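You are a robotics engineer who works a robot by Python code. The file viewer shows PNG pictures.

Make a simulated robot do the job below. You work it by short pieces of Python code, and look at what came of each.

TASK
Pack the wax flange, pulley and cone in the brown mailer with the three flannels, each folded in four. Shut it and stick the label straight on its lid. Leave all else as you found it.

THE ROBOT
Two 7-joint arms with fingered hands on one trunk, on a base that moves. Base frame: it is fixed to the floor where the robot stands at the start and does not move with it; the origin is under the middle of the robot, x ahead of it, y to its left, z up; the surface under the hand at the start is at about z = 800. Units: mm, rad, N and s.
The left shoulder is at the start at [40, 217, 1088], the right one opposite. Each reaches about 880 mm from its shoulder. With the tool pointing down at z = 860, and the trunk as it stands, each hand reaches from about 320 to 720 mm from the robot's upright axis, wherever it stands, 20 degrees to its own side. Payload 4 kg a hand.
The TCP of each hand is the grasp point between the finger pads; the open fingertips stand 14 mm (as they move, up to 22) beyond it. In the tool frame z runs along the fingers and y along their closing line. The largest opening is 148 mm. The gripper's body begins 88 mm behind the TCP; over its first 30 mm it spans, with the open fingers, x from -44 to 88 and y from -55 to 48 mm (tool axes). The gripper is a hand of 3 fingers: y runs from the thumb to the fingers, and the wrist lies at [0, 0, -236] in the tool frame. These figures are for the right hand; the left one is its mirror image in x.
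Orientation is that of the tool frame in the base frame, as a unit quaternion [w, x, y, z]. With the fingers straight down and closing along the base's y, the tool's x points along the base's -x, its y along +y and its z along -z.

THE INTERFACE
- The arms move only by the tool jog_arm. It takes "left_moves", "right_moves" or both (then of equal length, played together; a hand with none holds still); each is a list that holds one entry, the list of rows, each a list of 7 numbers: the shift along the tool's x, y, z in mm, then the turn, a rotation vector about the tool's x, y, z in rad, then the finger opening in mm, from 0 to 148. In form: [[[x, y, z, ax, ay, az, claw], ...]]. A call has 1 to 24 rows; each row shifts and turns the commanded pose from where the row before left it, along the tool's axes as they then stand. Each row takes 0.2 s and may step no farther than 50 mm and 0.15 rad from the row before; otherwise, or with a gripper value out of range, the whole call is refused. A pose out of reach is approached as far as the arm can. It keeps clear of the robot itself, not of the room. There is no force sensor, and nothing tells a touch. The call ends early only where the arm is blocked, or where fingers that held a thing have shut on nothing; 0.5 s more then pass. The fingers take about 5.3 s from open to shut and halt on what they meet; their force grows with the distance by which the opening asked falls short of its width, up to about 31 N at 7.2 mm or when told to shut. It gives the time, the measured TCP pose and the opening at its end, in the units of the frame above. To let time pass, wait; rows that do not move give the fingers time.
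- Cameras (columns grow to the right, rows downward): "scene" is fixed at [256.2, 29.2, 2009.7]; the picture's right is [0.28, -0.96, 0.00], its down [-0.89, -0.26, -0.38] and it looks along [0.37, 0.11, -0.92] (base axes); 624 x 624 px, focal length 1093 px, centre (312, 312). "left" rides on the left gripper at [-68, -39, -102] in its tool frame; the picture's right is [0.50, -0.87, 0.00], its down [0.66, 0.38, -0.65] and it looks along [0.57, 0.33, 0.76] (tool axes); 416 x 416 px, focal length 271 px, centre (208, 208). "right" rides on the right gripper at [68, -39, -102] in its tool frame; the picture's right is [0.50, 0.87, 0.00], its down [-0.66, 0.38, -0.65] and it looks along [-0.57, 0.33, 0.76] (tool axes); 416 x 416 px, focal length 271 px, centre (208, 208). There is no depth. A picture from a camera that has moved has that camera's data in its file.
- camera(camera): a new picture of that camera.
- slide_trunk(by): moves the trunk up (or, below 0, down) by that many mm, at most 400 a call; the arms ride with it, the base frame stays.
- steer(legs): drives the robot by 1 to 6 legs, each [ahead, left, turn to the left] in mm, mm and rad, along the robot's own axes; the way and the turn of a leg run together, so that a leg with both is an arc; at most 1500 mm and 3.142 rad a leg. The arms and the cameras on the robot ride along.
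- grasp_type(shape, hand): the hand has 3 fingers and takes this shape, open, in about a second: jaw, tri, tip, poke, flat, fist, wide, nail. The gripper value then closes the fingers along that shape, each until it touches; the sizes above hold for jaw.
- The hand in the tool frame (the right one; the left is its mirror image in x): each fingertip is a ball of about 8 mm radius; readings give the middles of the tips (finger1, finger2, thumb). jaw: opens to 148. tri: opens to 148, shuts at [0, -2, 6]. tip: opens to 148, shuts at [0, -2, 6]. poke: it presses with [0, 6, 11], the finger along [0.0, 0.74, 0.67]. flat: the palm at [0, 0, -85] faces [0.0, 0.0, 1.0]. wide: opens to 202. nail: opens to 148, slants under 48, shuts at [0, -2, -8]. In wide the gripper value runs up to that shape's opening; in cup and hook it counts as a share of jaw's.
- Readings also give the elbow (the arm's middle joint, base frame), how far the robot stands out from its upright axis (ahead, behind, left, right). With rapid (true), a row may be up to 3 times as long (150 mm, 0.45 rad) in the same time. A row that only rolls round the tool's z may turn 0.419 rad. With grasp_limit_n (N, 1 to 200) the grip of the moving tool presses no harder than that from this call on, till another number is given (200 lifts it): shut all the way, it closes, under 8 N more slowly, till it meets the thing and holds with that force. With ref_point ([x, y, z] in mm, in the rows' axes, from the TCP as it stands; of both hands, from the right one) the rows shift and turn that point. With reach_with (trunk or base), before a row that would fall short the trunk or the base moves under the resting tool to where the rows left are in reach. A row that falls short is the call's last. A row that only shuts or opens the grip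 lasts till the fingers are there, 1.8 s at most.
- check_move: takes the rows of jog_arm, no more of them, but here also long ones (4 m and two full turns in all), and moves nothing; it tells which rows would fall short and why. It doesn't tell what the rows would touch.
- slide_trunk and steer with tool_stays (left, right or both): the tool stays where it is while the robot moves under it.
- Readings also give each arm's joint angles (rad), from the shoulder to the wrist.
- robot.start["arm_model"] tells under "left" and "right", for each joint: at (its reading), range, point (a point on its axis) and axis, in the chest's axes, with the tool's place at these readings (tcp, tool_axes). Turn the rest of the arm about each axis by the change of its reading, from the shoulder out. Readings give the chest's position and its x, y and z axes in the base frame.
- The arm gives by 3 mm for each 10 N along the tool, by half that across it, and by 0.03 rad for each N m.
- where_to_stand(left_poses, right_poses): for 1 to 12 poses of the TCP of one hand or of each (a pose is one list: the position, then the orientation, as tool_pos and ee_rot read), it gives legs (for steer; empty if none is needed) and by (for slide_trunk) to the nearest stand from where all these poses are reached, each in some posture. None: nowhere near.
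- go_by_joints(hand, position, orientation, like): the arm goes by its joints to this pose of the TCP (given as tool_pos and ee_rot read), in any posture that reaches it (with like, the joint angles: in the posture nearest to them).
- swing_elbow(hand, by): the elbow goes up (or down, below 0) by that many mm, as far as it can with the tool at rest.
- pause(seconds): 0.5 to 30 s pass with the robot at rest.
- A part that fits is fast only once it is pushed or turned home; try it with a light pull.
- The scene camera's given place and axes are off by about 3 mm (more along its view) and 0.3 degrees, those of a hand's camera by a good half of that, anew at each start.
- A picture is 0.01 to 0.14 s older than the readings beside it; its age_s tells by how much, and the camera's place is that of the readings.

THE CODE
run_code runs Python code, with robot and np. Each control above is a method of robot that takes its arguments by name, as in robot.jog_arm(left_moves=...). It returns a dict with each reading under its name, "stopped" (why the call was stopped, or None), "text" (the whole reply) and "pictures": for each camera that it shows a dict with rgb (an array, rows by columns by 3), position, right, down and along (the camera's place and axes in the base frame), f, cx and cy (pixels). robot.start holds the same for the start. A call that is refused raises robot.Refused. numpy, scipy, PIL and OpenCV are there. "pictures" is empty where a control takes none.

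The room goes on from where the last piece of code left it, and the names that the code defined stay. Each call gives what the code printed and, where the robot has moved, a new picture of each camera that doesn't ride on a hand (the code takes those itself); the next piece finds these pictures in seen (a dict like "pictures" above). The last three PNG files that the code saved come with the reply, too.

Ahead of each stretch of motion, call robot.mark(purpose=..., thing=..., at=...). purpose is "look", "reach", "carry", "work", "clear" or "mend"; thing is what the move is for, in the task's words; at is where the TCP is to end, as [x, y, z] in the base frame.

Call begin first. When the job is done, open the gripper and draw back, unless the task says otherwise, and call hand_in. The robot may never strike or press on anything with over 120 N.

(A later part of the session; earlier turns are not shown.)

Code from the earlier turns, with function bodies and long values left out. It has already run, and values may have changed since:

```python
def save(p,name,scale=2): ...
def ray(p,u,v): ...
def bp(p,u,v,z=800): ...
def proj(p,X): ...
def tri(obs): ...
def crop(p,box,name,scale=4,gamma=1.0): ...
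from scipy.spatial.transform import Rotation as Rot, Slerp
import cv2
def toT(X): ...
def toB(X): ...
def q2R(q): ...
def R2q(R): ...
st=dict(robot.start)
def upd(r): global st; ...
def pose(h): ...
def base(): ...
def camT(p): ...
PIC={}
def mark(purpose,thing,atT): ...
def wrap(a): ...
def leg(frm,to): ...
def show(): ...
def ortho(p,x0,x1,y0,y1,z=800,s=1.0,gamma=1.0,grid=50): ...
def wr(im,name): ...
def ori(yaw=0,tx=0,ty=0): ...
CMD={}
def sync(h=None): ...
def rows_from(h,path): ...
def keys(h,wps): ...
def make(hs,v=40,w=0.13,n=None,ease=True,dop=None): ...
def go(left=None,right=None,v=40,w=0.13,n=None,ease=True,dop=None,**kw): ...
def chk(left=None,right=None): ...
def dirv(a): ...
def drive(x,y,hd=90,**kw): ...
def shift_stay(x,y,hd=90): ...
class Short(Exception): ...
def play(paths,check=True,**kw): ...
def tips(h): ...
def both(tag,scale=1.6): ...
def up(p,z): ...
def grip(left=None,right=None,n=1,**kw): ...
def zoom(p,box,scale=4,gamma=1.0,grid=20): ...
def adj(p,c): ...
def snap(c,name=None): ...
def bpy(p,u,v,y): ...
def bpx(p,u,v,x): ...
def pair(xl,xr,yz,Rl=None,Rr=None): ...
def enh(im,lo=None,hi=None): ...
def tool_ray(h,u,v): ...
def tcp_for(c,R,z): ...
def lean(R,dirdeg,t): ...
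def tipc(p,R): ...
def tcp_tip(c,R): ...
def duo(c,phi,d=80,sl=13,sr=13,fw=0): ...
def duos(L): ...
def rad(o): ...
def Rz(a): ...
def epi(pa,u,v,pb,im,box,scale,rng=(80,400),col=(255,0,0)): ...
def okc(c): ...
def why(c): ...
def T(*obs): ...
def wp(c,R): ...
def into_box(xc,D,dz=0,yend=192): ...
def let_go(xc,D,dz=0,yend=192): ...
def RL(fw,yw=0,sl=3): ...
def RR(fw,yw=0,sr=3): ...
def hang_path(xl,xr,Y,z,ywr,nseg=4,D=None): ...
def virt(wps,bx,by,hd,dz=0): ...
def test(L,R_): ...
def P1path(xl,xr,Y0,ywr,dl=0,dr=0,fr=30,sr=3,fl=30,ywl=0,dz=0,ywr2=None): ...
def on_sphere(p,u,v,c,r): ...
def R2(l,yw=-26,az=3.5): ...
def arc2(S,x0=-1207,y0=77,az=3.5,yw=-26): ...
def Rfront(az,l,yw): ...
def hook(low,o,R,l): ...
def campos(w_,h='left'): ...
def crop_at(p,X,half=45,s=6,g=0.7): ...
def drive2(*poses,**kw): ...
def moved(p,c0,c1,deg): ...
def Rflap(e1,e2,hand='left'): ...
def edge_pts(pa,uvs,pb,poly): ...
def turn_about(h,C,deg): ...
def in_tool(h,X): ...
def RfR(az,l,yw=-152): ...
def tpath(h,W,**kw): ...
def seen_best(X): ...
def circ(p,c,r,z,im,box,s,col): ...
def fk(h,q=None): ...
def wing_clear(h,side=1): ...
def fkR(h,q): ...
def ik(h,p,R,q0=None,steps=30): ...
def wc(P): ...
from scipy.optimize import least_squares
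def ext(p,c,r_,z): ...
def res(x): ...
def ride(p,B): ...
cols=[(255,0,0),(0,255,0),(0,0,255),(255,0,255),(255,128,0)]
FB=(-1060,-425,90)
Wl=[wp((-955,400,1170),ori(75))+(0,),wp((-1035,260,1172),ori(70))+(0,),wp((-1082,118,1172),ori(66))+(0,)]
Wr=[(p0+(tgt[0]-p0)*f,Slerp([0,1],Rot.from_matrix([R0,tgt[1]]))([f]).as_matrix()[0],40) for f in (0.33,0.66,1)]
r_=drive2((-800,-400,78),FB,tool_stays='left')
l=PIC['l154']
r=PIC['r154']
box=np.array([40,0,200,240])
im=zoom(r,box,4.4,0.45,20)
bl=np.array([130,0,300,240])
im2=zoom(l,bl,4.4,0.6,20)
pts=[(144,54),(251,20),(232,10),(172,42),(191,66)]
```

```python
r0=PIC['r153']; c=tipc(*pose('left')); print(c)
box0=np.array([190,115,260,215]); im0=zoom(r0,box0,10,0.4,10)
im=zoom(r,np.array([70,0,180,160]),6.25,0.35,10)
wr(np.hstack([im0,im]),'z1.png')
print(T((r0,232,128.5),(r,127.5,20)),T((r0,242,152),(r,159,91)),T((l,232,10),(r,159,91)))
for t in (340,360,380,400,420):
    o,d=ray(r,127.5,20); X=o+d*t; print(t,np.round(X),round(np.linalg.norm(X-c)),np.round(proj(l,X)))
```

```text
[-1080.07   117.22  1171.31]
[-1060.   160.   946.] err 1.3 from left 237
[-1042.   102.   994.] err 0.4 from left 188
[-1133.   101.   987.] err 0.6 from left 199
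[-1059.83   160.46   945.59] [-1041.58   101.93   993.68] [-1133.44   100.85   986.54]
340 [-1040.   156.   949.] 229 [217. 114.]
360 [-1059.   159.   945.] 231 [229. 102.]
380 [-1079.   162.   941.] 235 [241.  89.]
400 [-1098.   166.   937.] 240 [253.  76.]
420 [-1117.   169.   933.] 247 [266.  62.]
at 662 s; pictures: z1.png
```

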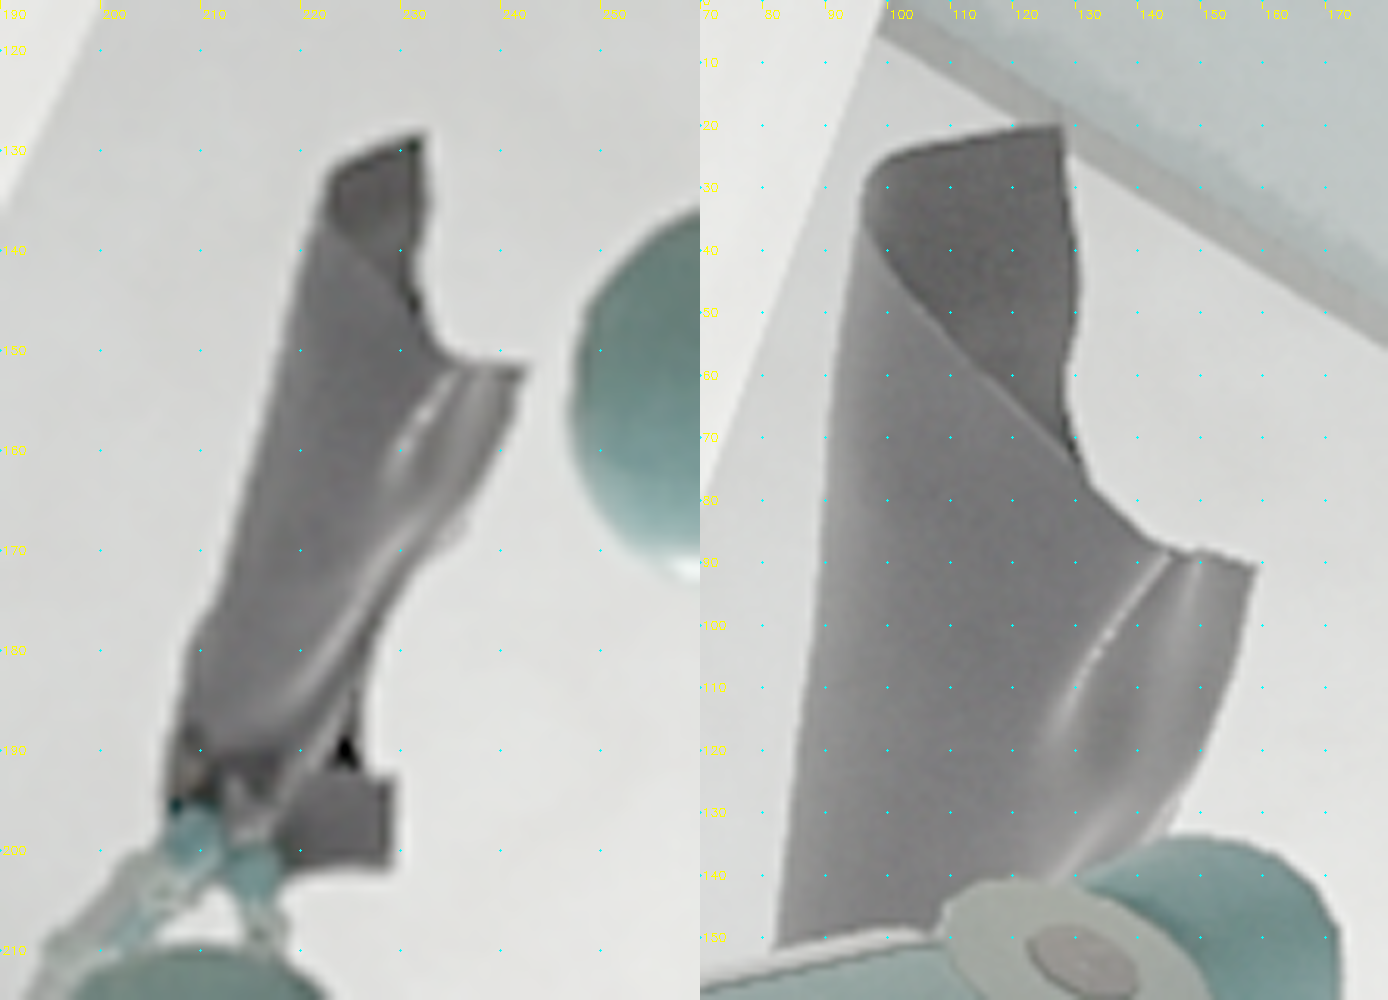

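```python
def Raz(az,pitch,hand='right'):
    z=np.array([np.cos(np.radians(az))*np.cos(np.radians(pitch)),np.sin(np.radians(az))*np.cos(np.radians(pitch)),np.sin(np.radians(pitch))])
    return Rflap([0,0,1],z,hand)
C0=np.array([-1060,160,946.]); c0=tipc(*pose('left'))
for hz in (1180,1195):
  for pit in (20,10,0):
    H=np.array([-1050,55,hz]); Wl=[wp(H,ori(106))+(0,)]
    C1=Rz(40)@(C0-c0)+H; Ra=Raz(130,pit)
    pre=C1+[0,0,12]-125*Ra[:,2]; fin=C1+[0,0,12]+15*Ra[:,2]
    print(hz,pit,np.round(pre),test(Wl,None),test(None,[wp(pre,Ra)+(34,),wp(fin,Ra)+(34,)]))
```

```text
1180 20 [-987.   11.  924.] (True, []) (True, [])
1180 10 [-983.    6.  945.] (True, []) (True, [])
1180 0 [-982.    5.  967.] (True, []) (True, [])
1195 20 [-987.   11.  939.] (True, []) (True, [])
1195 10 [-983.    6.  960.] (True, []) (True, [])
1195 0 [-982.    5.  982.] (True, []) (True, [])
at 662 s; pictures: scene
```

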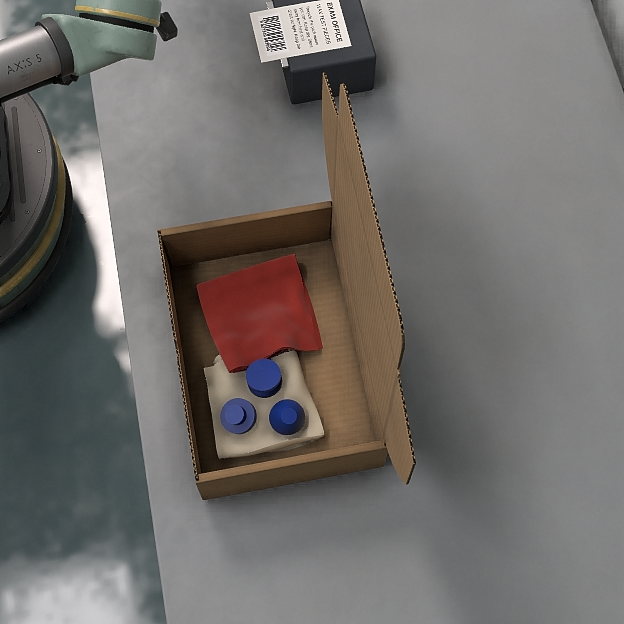

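```python
H=np.array([-1050,55,1195.]); C1=Rz(40)@(C0-c0)+H
mark('reach','grey flannel',C1+[-8,10,16])
go(left=[wp(H,ori(106))+(0,)],right=[wp((-915,15,975),Raz(156,0))+(36,)],v=20,w=0.09)
both('155',2); cH=tipc(*pose('left'))
r=PIC['r155']; print(np.round(proj(r,C1)))
wr(zoom(r,[100,0,300,200],5,0.45,10),'z1.png')
```

```text
left at [-1049.7    55.2  1200.7] err [-1.7 -0.4 -0.3] rot err [0.002, 0.001, -0.006] open 0.0
right at [-911.9   11.   974.9] err [-1.6  0.3 -0.1] rot err [0.0, 0.0, -0.002] open 36.8
[192.  62.]
at 666 s; pictures: scene, hands.png, z1.png
```

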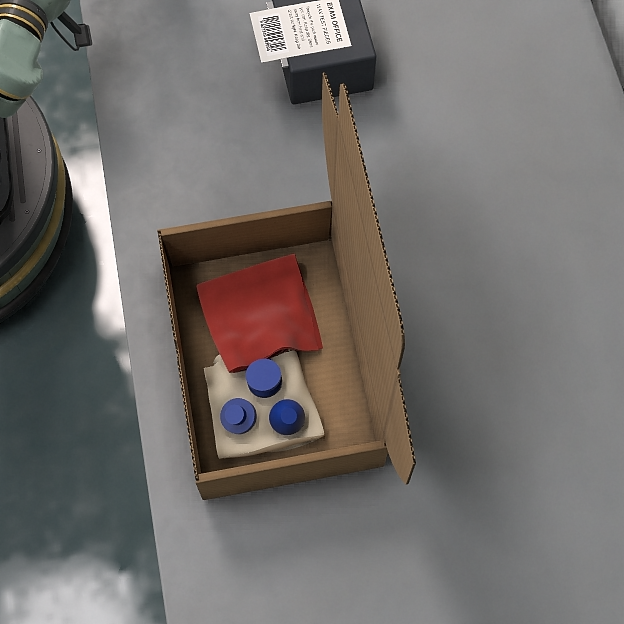

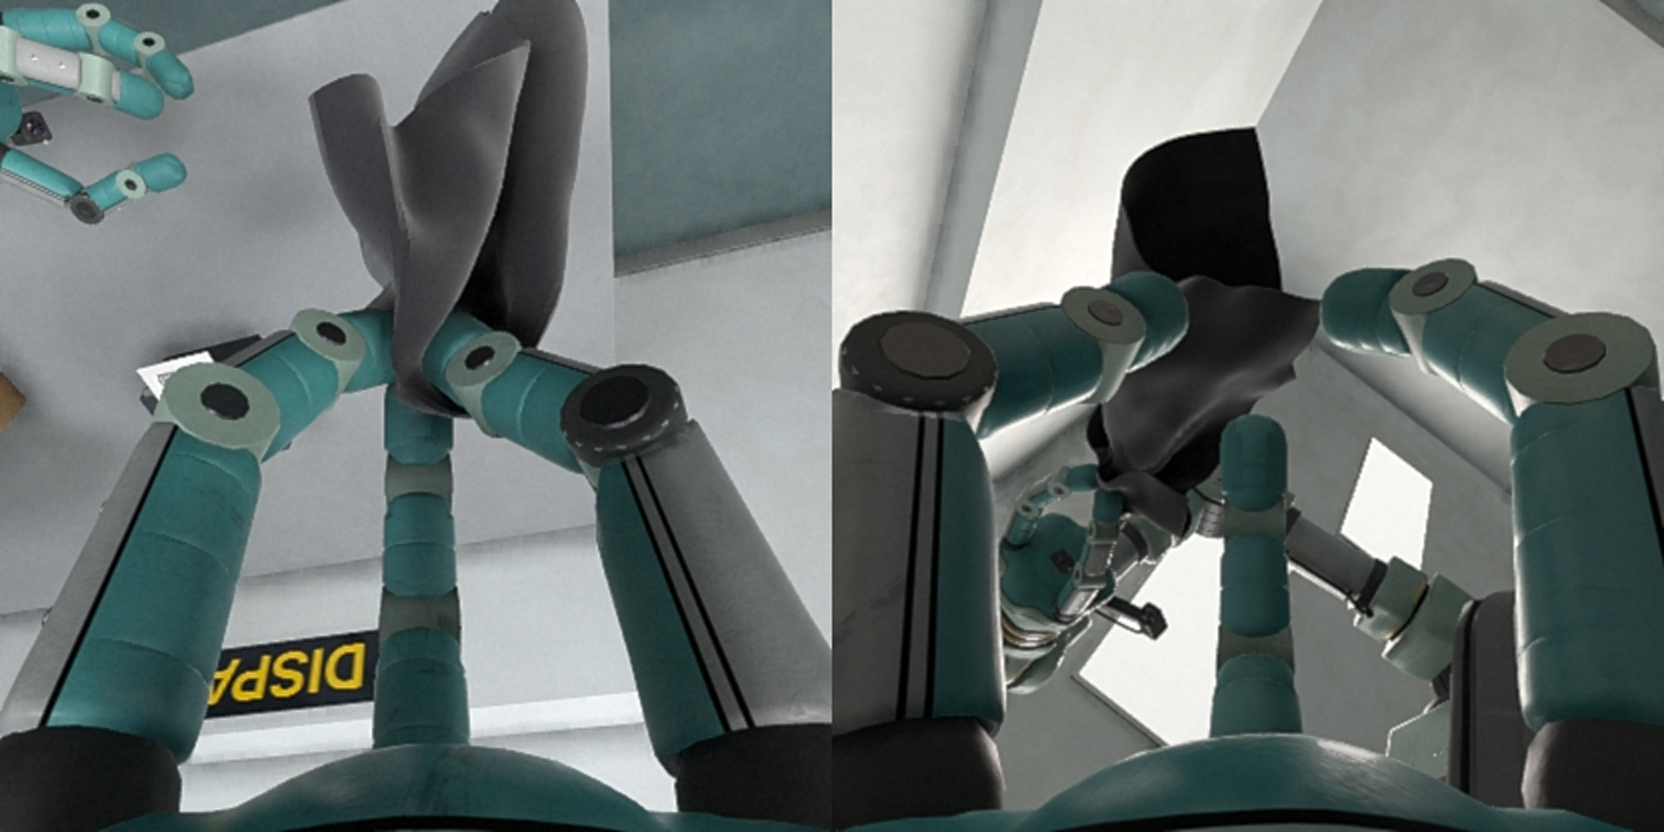

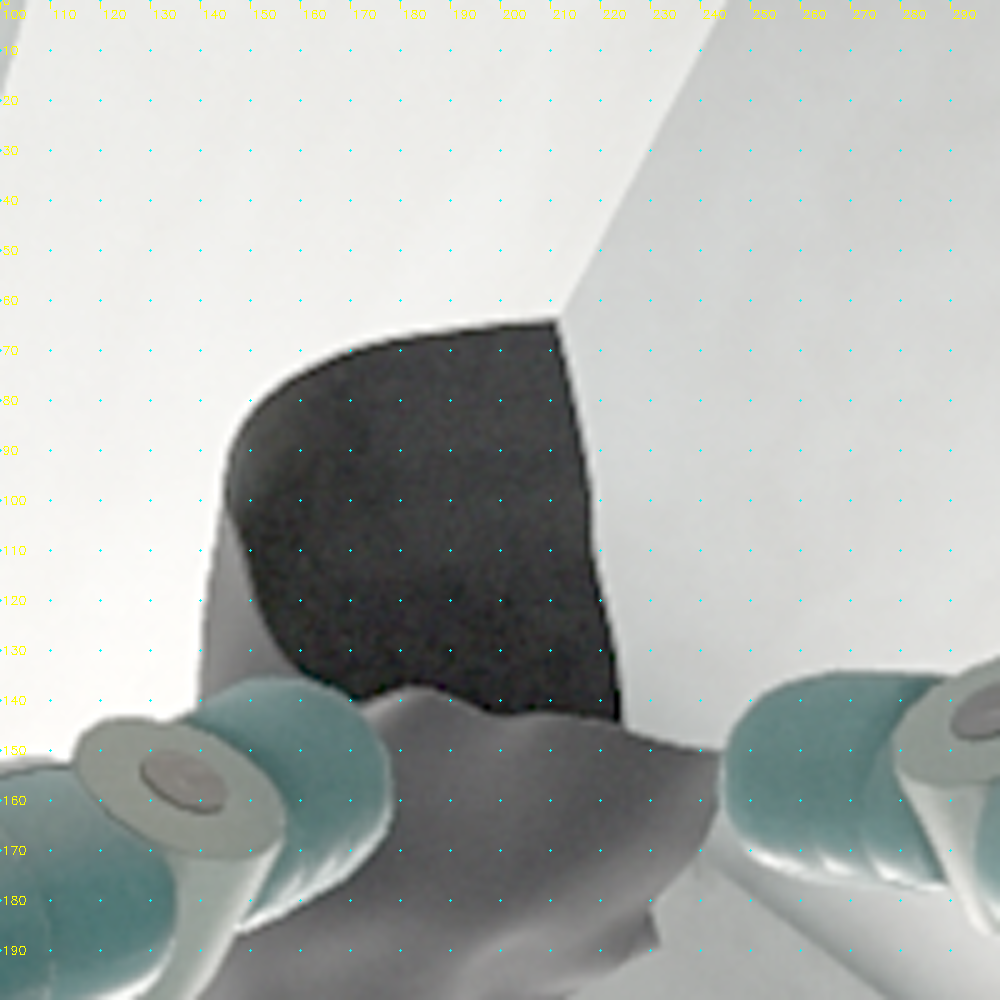

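```python
rm=moved(PIC['r154'],c0,cH,39.7)
C=T((rm,127.5,20),(r,211,63.5)); Bc=T((rm,159,91),(r,246,150))
print('side edge'); E1=edge_pts(r,[(215,85),(218,105),(221,125),(224,142)],rm,[(127.5,20),(129.5,35),(130.5,46),(128.5,58),(128,66),(130,74)])
print('bottom edge'); E2=edge_pts(r,[(195,65.5),(180,67.5),(165,72),(152,80),(145.5,95),(150,116),(160,133)],rm,[(127.5,20),(115,21.5),(103,24),(97,28),(96,33),(100,41),(110,53),(120,63),(130,74),(140,86)])
o,d=ray(rm,127.5,20)
for t in (360,380,400,420): print(t,np.round(o+d*t),np.round(proj(r,o+d*t)))
```

```text
[-1080.    90.   964.] err 0.1 from left 241
[-1077.    13.  1010.] err 0.6 from left 197
side edge
(215, 85) [-1083.    77.   978.] 0.1
(218, 105) [-1090.    66.   994.] 0.1
(221, 125) [-1094.    52.  1010.] 0.1
(224, 142) [-1099.    40.  1026.] 14.3
bottom edge
(195, 65.5) [-1079.   103.   974.] 0.0
(180, 67.5) [-1076.   114.   983.] 0.0
(165, 72) [-1069.   123.   994.] 0.1
(152, 80) [-1054.   125.  1003.] 0.0
(145.5, 95) [-1035.   116.  1011.] 0.1
(150, 116) [-1022.    99.  1018.] 0.0
(160, 133) [-1021.    83.  1025.] 3.1
360 [-1063.   100.   968.] [193.  61.]
380 [-1080.    90.   964.] [210.  63.]
400 [-1096.    80.   960.] [226.  65.]
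420 [-1113.    71.   956.] [241.  67.]
at 666 s; pictures: none, as the robot has not moved
```

```python
e1=E1[2]-C; e1/=np.linalg.norm(e1); e2=E2[1]-C; e2/=np.linalg.norm(e2)
n=np.cross(e1,e2); print(np.degrees(np.arccos(e1@e2)),n/np.linalg.norm(n),np.degrees(np.arctan2(e2[1],e2[0])),np.degrees(np.arcsin(e2[2])))
dg=52
H2=np.array([-1022,62,1197.]); Cn=Rz(dg)@(C-cH)+H2; e1n,e2n=Rz(dg)@e1,Rz(dg)@e2
Ra=Raz(128,33); print(np.round(Ra,2)); print(np.round(Rflap(e1n,e2n,'right'),2))
tipT=Cn+16*e1n+17*e2n+4*Ra[:,1]
pre=tipT-75*Ra[:,2]
Wl=[wp(H2,ori(106+dg))+(0,)]
print(np.round(Cn),np.round(pre),test(Wl,None),test(None,[wp(pre,Ra)+(38,),wp(tipT,Ra)+(38,)]),np.round(campos(wp(pre,Ra),'right')),np.round(wp(pre,Ra)[0]-236*Ra[:,2]))
```

```text
91.94146990835306 [-0.97  0.24 -0.1 ] 80.19960890635063 38.32376173468767
[[-0.34 -0.79 -0.52]
 [ 0.43 -0.62  0.66]
 [-0.84  0.    0.54]]
[[-0.32 -0.79 -0.53]
 [ 0.54 -0.61  0.58]
 [-0.78 -0.1   0.62]]
[-1067.    61.   966.] [-1035.    10.   948.] (True, []) (True, []) [-973.   -9.  832.] [-912. -151.  816.]
at 670 s; pictures: scene
```

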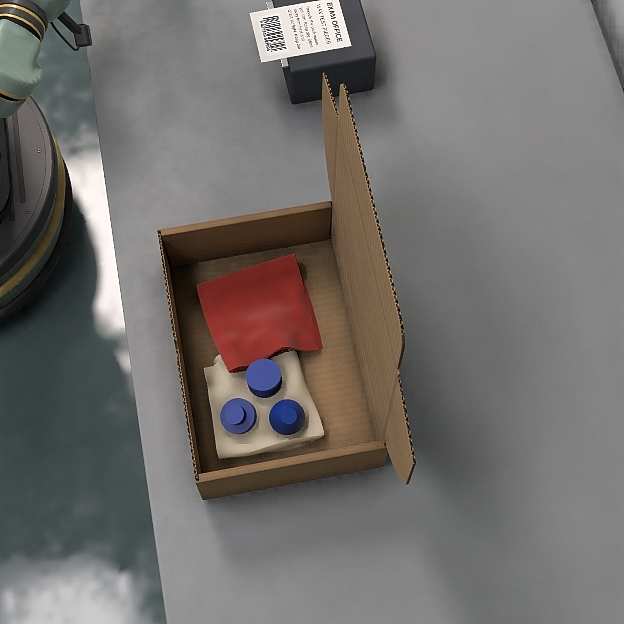

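```python
pre=tipT-65*Ra[:,2]
go(left=[wp((cH+H2)/2,ori(106+dg/2))+(0,),wp(H2,ori(106+dg))+(0,)],right=[wp((-975,0,962),Raz(142,17))+(38,),wp(pre,Ra)+(38,)],v=20,w=0.09)
both('156',2); cH2=tipc(*pose('left'))
r2=PIC['r156']; l2=PIC['l156']
Cn=Rz(dg)@(C-cH)+cH2; print(np.round(proj(r2,Cn)),np.round(proj(l2,Cn)))
box=np.array([110,20,310,220]); im=zoom(r2,box,5,0.45,10)
for X in [C]+list(E1[:3])+list(E2[:5]):
    q=(proj(r2,Rz(dg)@(X-cH)+cH2)-box[:2])*5; cv2.circle(im,(int(q[0]),int(q[1])),4,(255,0,0),-1)
wr(im,'z1.png')
```

```text
left at [-1023.6    62.7  1203.1] err [-2.4 -1.2  0.1] rot err [0.001, 0.002, 0.002] open 0.0
right at [-1041.2    11.2   950.6] err [-2.3 -0.3  0.3] rot err [0.002, -0.002, -0.003] open 38.0
[212. 108.] [241.  90.]
at 675 s; pictures: scene, hands.png, z1.png
```

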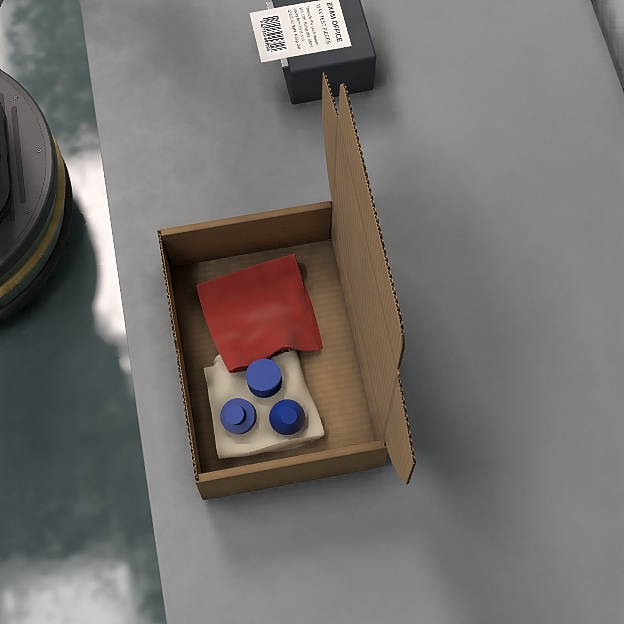

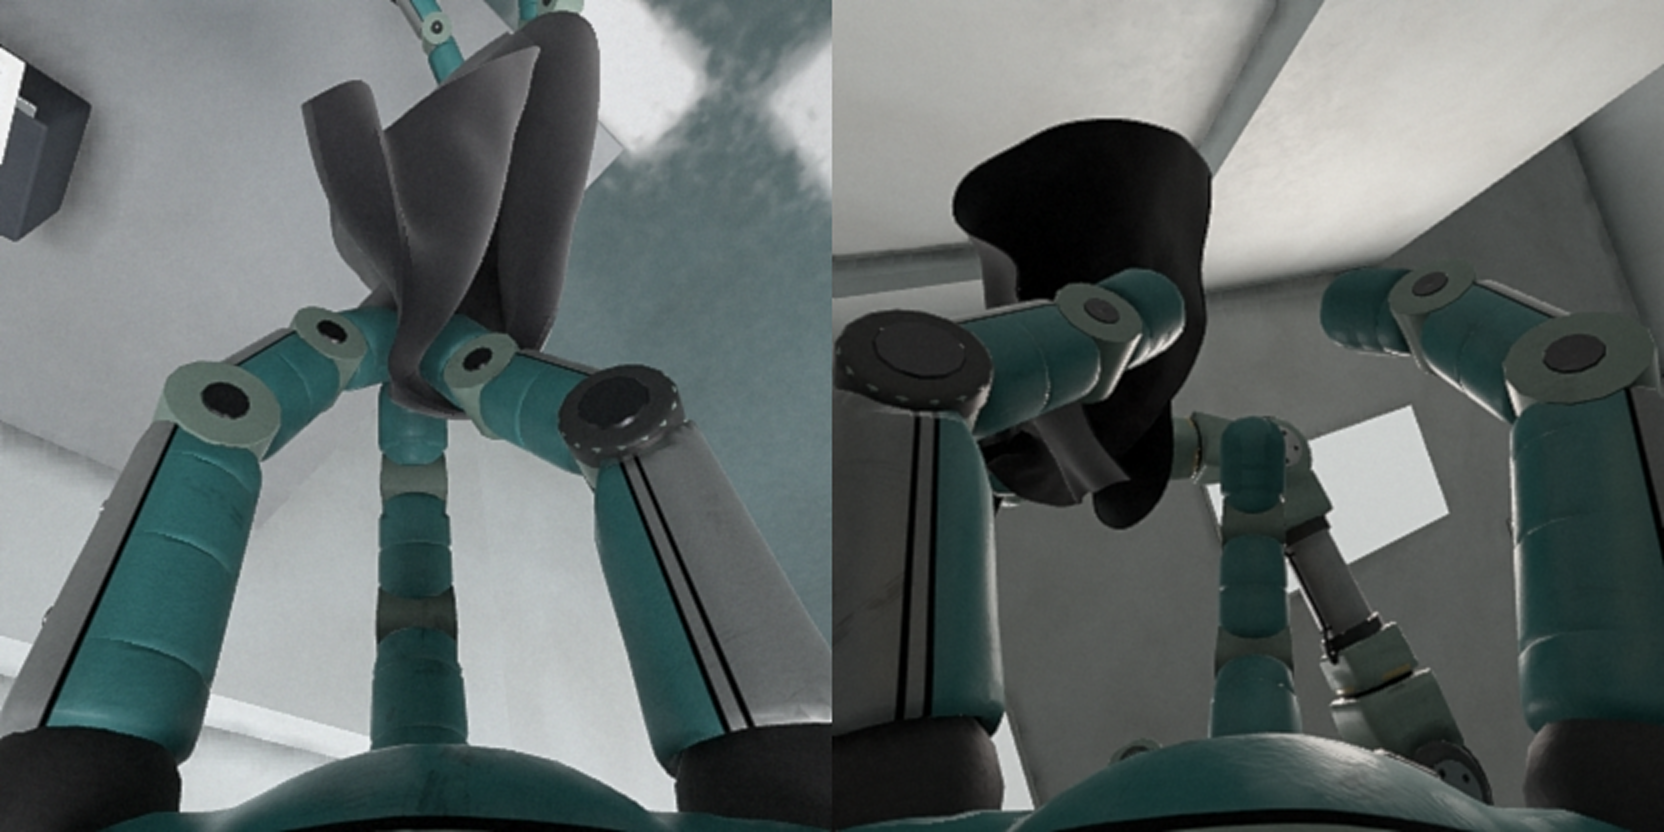

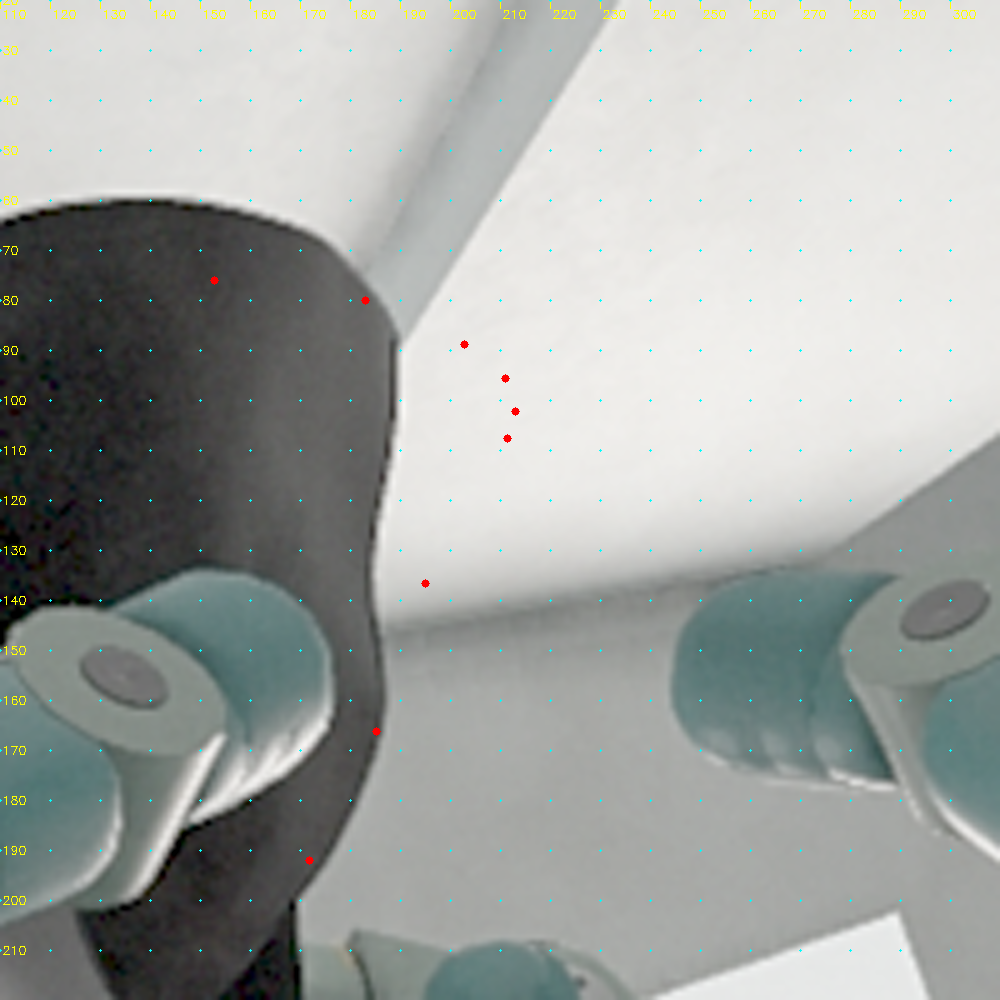

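```python
both('157',2); r2=PIC['r157']
box=np.array([50,20,310,280]); im=zoom(r2,box,4,0.35,10)
for X in [C]+list(E1[:3])+list(E2[:5]):
    q=(proj(r2,Rz(dg)@(X-cH)+cH2)-box[:2])*4; cv2.circle(im,(int(q[0]),int(q[1])),4,(255,0,0),-1)
wr(im,'z1.png')
```

```text
at 675 s; pictures: hands.png, z1.png
```

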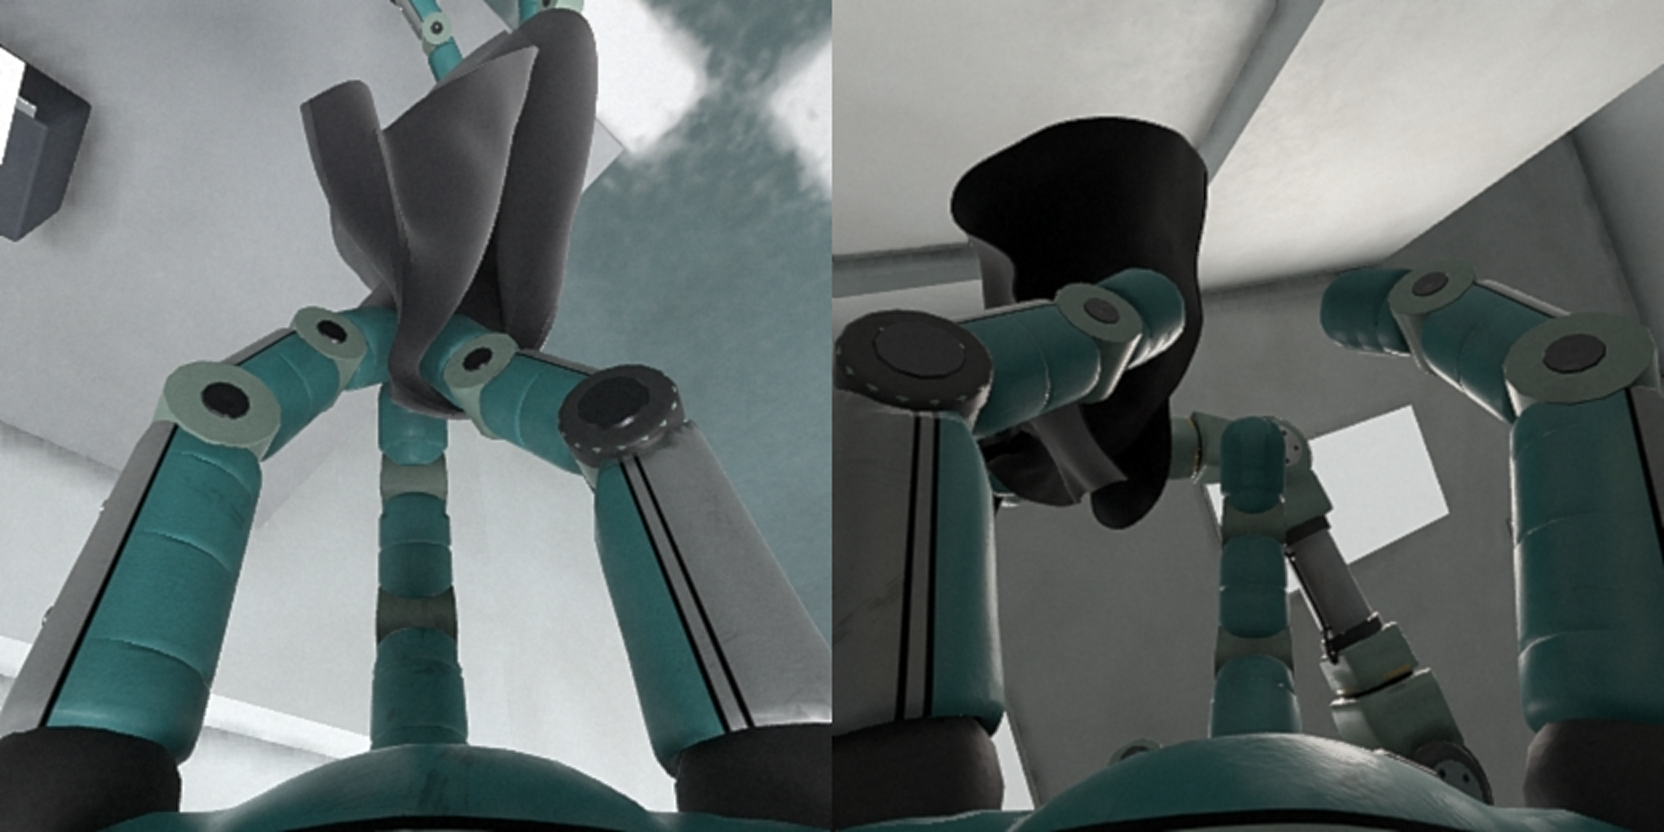

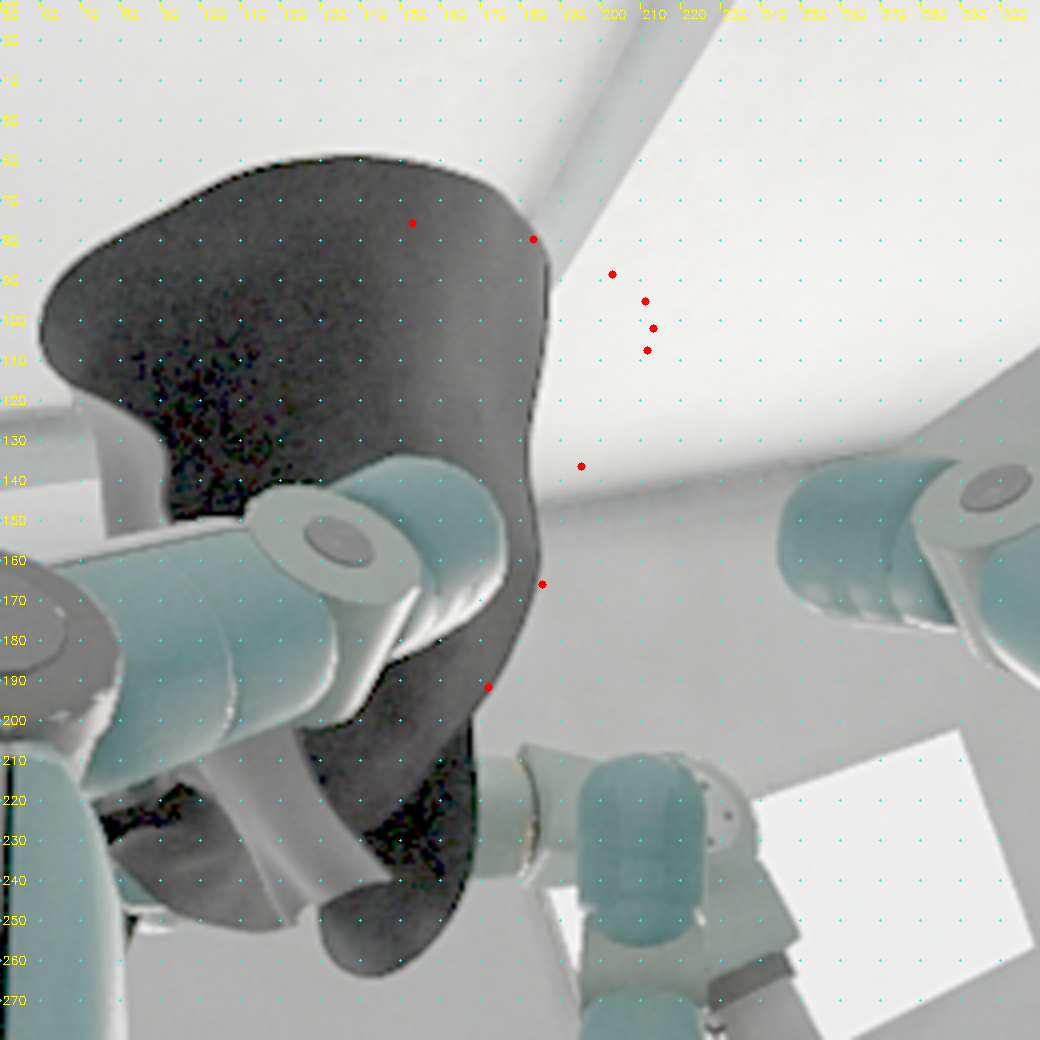

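```python
v1,v2,v3=PIC['r154'],PIC['r155'],PIC['r157']
obsC=[(127.5,20),(211,63.5),(187,88)]; obsB=[(159,91),(246,150),(147,241)]
def res(x,useB=True):
    out=[]
    for P_,ob in ([(x[:3],obsC),(x[3:6],obsB)] if useB else [(x[:3],obsC)]):
        for v,cc,a,o_ in zip((v1,v2,v3),(c0,cH,cH2),(x[6],x[7],0),ob):
            out+=list(proj(v,Rz(-a)@P_+cc)-o_)
    return np.r_[out,(x[6]-92)/8,(x[7]-52)/8]
for ub in (True,False):
    f_=least_squares(res,np.r_[Cn-cH2,Rz(52)@(Bc-cH),92,52],args=(ub,)); print(np.round(f_.x,1),np.round(f_.fun,1),np.round(f_.x[:3]+cH2))
o,d=ray(v3,187,88); d=d/np.linalg.norm(d)
for t in (160,170,180,190,200,210): X=o+d*t; print(t,np.round(X),round(np.linalg.norm(X-cH2)),in_tool('right',X))
```

```text
[ -36.1   12.6 -230.5    0.9  -60.4 -181.5   76.9   44.5] [ 6.   3.  -3.6  0.8  3.5 -1.  -1.8  2.   3.4  0.4  0.1 -1.6 -1.9 -0.9] [-1061.    73.   967.]
[ -37.4   14.2 -229.   336.4  -31.6 -184.7   82.    35.8] [ 4.3  2.5 -1.8  2.9  3.6 -2.2 -1.3 -2. ] [-1062.    75.   968.]
160 [-1056.    70.   962.] 237 [ 20. -23.  47.]
170 [-1060.    75.   970.] 230 [ 18. -22.  56.]
180 [-1065.    80.   978.] 224 [ 15. -21.  66.]
190 [-1069.    84.   985.] 218 [ 12. -20.  76.]
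200 [-1074.    89.   993.] 212 [  9. -20.  85.]
210 [-1079.    93.  1000.] 207 [  6. -19.  95.]
at 675 s; pictures: none, as the robot has not moved
```

```python
p_,R_=pose('right'); ct=tipc(p_,R_)
Cw=ct+R_@np.array([18,-22,54.])
Ra2=CMD['right'][1]@Rot.from_rotvec([np.radians(8),0,0]).as_matrix()@Rot.from_rotvec([0,0,np.radians(-14)]).as_matrix()
off=ct-tipc(*CMD['right'])
def aim(Cw,R,x=16,y=-5,z=-17): return Cw-R@np.array([x,y,z])-off
go(right=[wp(aim(Cw,Ra2,z=20),Ra2)+(38,)],v=10,w=0.07)
r3=snap('right','r158'); box=np.array([130,60,290,240]); im=zoom(r3,box,5,0.4,10); epi(v3,187,88,r3,im,box,5,(130,220)); wr(im,'z1.png')
```

```text
right at [-1053.5    43.2   966.1] err [-2.7  0.2 -0.3] rot err [0.0, -0.004, -0.002] open 38.0
at 678 s; pictures: scene, z1.png
```

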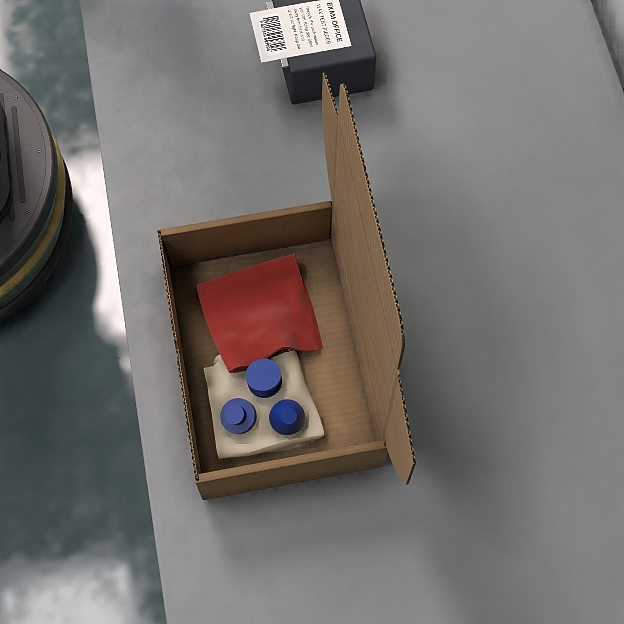

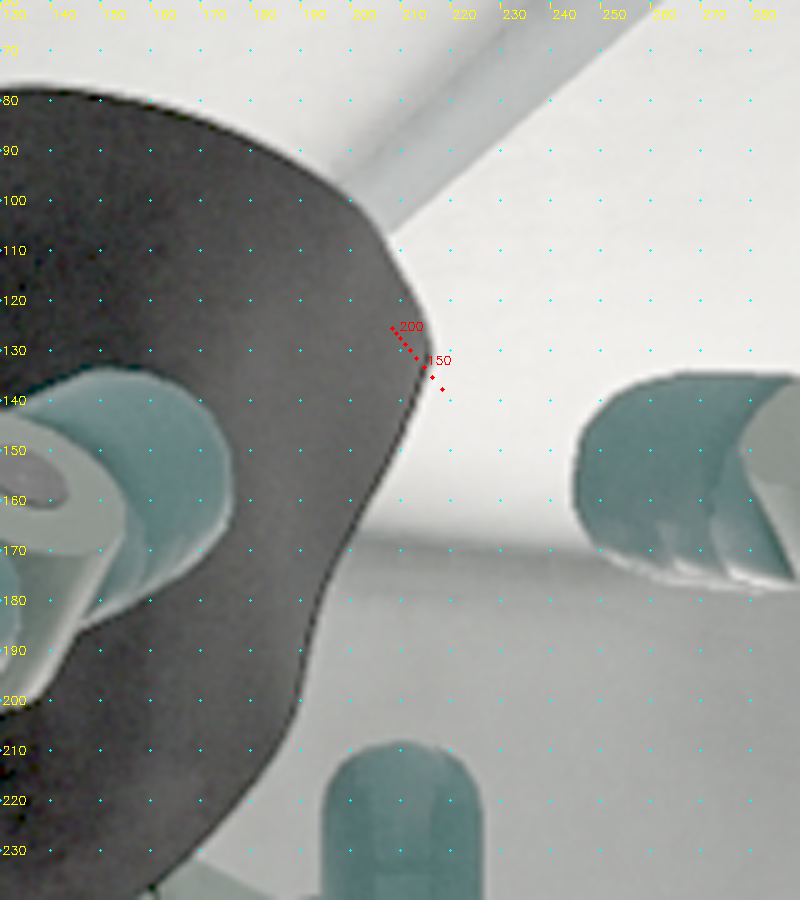

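```python
o,d=ray(r3,216,128); d=d/np.linalg.norm(d)
for t in (120,130,140,150,160): X=o+d*t; print(t,np.round(X),round(np.linalg.norm(X-cH2)),in_tool('right',X),np.round(proj(v3,X)))
print(np.linalg.norm(C-cH))
for uv in [(209,150),(200,166),(193,183),(189,202),(180,218)]:
    o,d=ray(r3,*uv); d=d/np.linalg.norm(d); print(uv,[in_tool('right',o+d*t).tolist() for t in (135,145,155,165)])
```

```text
120 [-1050.    67.   953.] 246 [24. -9.  3.] [186.  83.]
130 [-1056.    71.   960.] 239 [21. -7. 12.] [188.  84.]
140 [-1061.    75.   967.] 233 [17. -4. 21.] [190.  85.]
150 [-1066.    79.   975.] 227 [14. -2. 30.] [191.  86.]
160 [-1072.    83.   982.] 221 [10.  0. 40.] [192.  87.]
235.07547549520834
(209, 150) [[9.0, -4.0, 12.0], [5.0, -1.0, 21.0], [1.0, 1.0, 30.0], [-3.0, 4.0, 39.0]]
(200, 166) [[1.0, -4.0, 8.0], [-4.0, -2.0, 17.0], [-8.0, 1.0, 25.0], [-13.0, 3.0, 34.0]]
(193, 183) [[-6.0, -4.0, 4.0], [-12.0, -1.0, 12.0], [-17.0, 1.0, 20.0], [-22.0, 4.0, 28.0]]
(189, 202) [[-14.0, -2.0, -2.0], [-20.0, 1.0, 5.0], [-26.0, 3.0, 13.0], [-31.0, 6.0, 21.0]]
(180, 218) [[-21.0, -3.0, -8.0], [-27.0, -0.0, -1.0], [-34.0, 2.0, 7.0], [-40.0, 5.0, 14.0]]
at 678 s; pictures: none, as the robot has not moved
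```

```python
go(right=[wp(tipc(*CMD['right'])+Ra2@np.array([2,2,35.]),Ra2)+(38,)],v=9)
r4=snap('right','r159'); box=np.array([130,80,290,260]); im=zoom(r4,box,5,0.4,10); epi(r3,216,128,r4,im,box,5,(110,180)); wr(im,'z1.png')
```

```text
right at [-1069.6    69.3   983.4] err [-2.7  0.1  0.1] rot err [0.002, -0.001, 0.0] open 38.0
at 680 s; pictures: scene, z1.png
```

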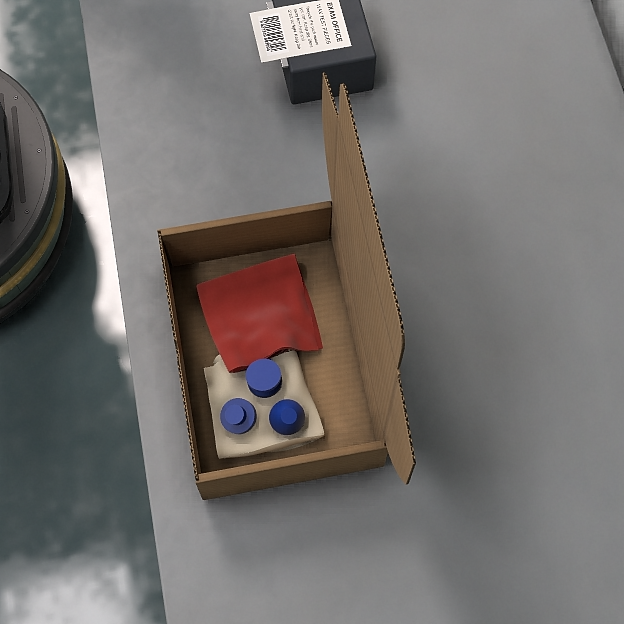

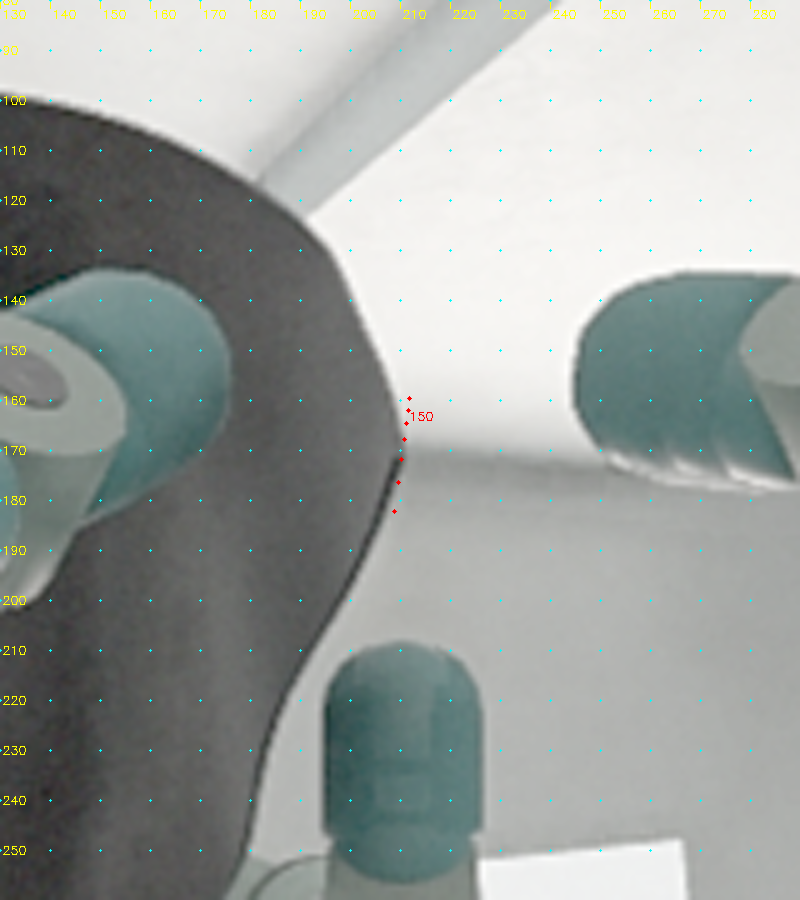

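```python
Cx=T((r3,216,128),(r4,210.5,169)); it=in_tool('right',Cx); print(it, np.linalg.norm(Cx-cH2))
if abs(it[2]+17)<7 and abs(it[0]-16)<6:
    grip(right=0,grasp_limit_n=12)
    r5=snap('right','r160'); wr(zoom(r5,[130,80,290,260],5,0.4,10),'z1.png'); print(st['right_fingertips'])
```

```text
[-1059.    74.   965.] err 0.1 from left 241
[ 16.  -7. -16.] 234.81298501296567
right at [-1069.5    69.3   983.3] err [-2.6  0.1 -0. ] rot err [0.0, -0.001, -0.003] open 0.0
[[6.3, 5.6, 8.6], [-6.1, 6.1, 7.1], [0.4, -7.0, 7.9]]
at 683 s; pictures: scene, z1.png
```

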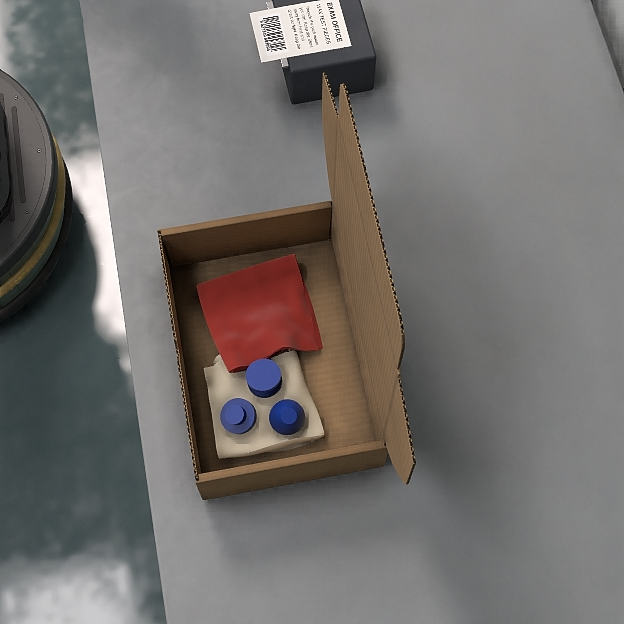

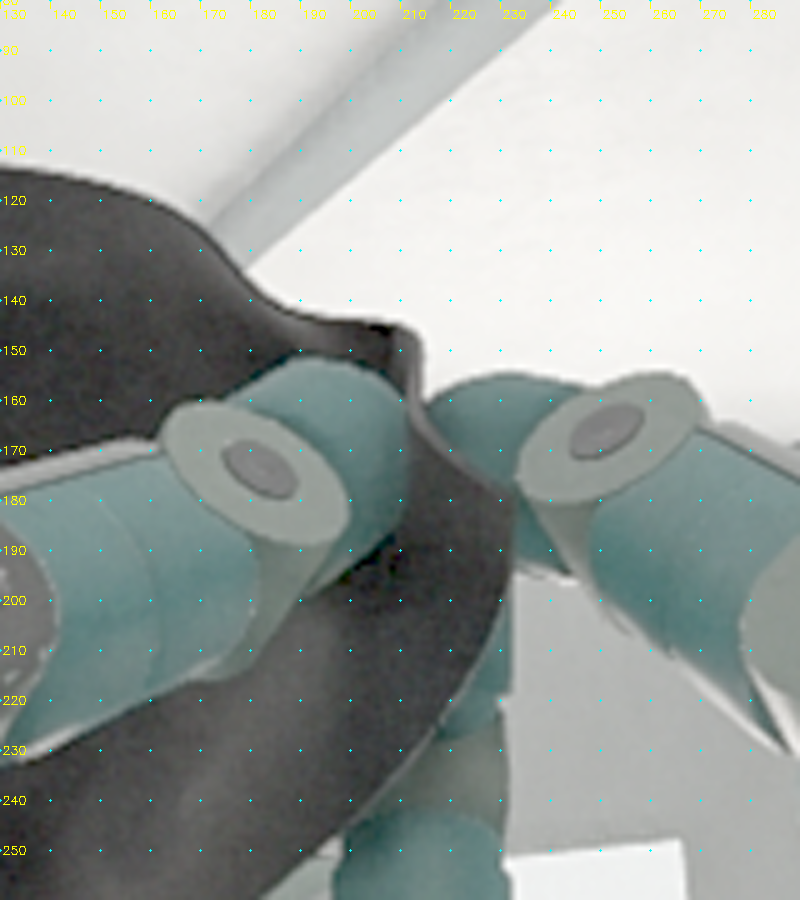

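```python
Wl=[wp((-1110,62,1178),lean(ori(108),0,15))+(0,),wp((-1185,65,1125),lean(ori(54),0,38))+(0,),wp((-1197,70,1070),lean(ori(5),0,62))+(0,)]
Wr=[wp((-1032,72,1005),Raz(148,8))+(0,),wp((-1020,70,1070),Raz(170,-38))+(0,),wp((-1035,70,1168),lean(ori(0),180,3))+(0,)]
P=make({'left':Wl,'right':Wr},v=22,w=0.12)
print(len(P['left']),[round(np.linalg.norm(tipc(*a[:2])-tipc(*b_[:2]))) for a,b_ in zip(P['left'],P['right'])])
print(test(Wl,Wr)); print(tpath('left',Wl),tpath('right',Wr))
print(test(Wl+[wp((-1245,50,1010),lean(ori(0),0,80))+(38,),wp((-1060,70,960),lean(ori(0),0,115))+(38,)],None))
```

```text
24 [212, 208, 205, 201, 198, 195, 192, 190, 188, 185, 182, 180, 178, 177, 175, 173, 171, 170, 171, 172, 175, 179, 184, 189]
(True, [])
(True, 23, []) (False, 20, ['row 17, 18, 19, 20 (row 17: the arm would meet the other arm; short by 9.0 mm an'])
(True, [])
at 683 s; pictures: scene
```

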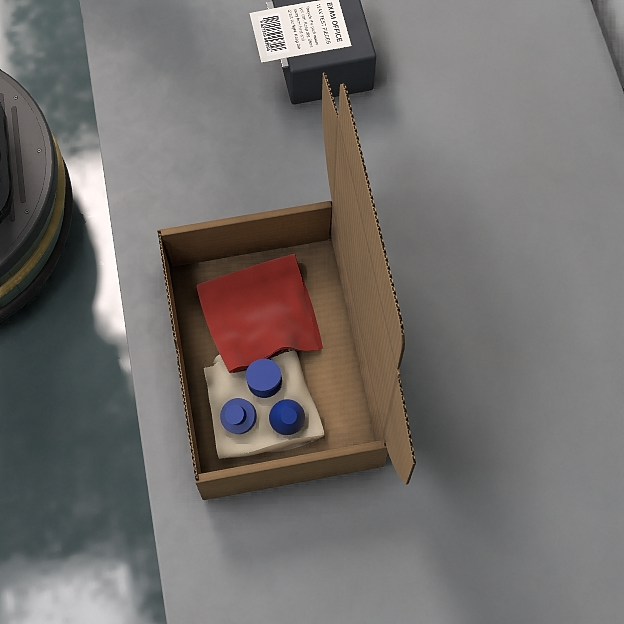

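```python
mark('work','grey flannel',(-1035,70,1174))
go(left=Wl,right=Wr,v=22,w=0.12)
both('161',2)
```

```text
left at [-1204.4    67.6  1073. ] err [-2.1 -0.4  0. ] rot err [-0.001, -0.001, 0.001] open 0.0
right at [-1036.9    68.   1173.8] err [-2.2  0.  -0.2] rot err [0.004, -0.002, -0.004] open 0.0
at 690 s; pictures: scene, hands.png
```

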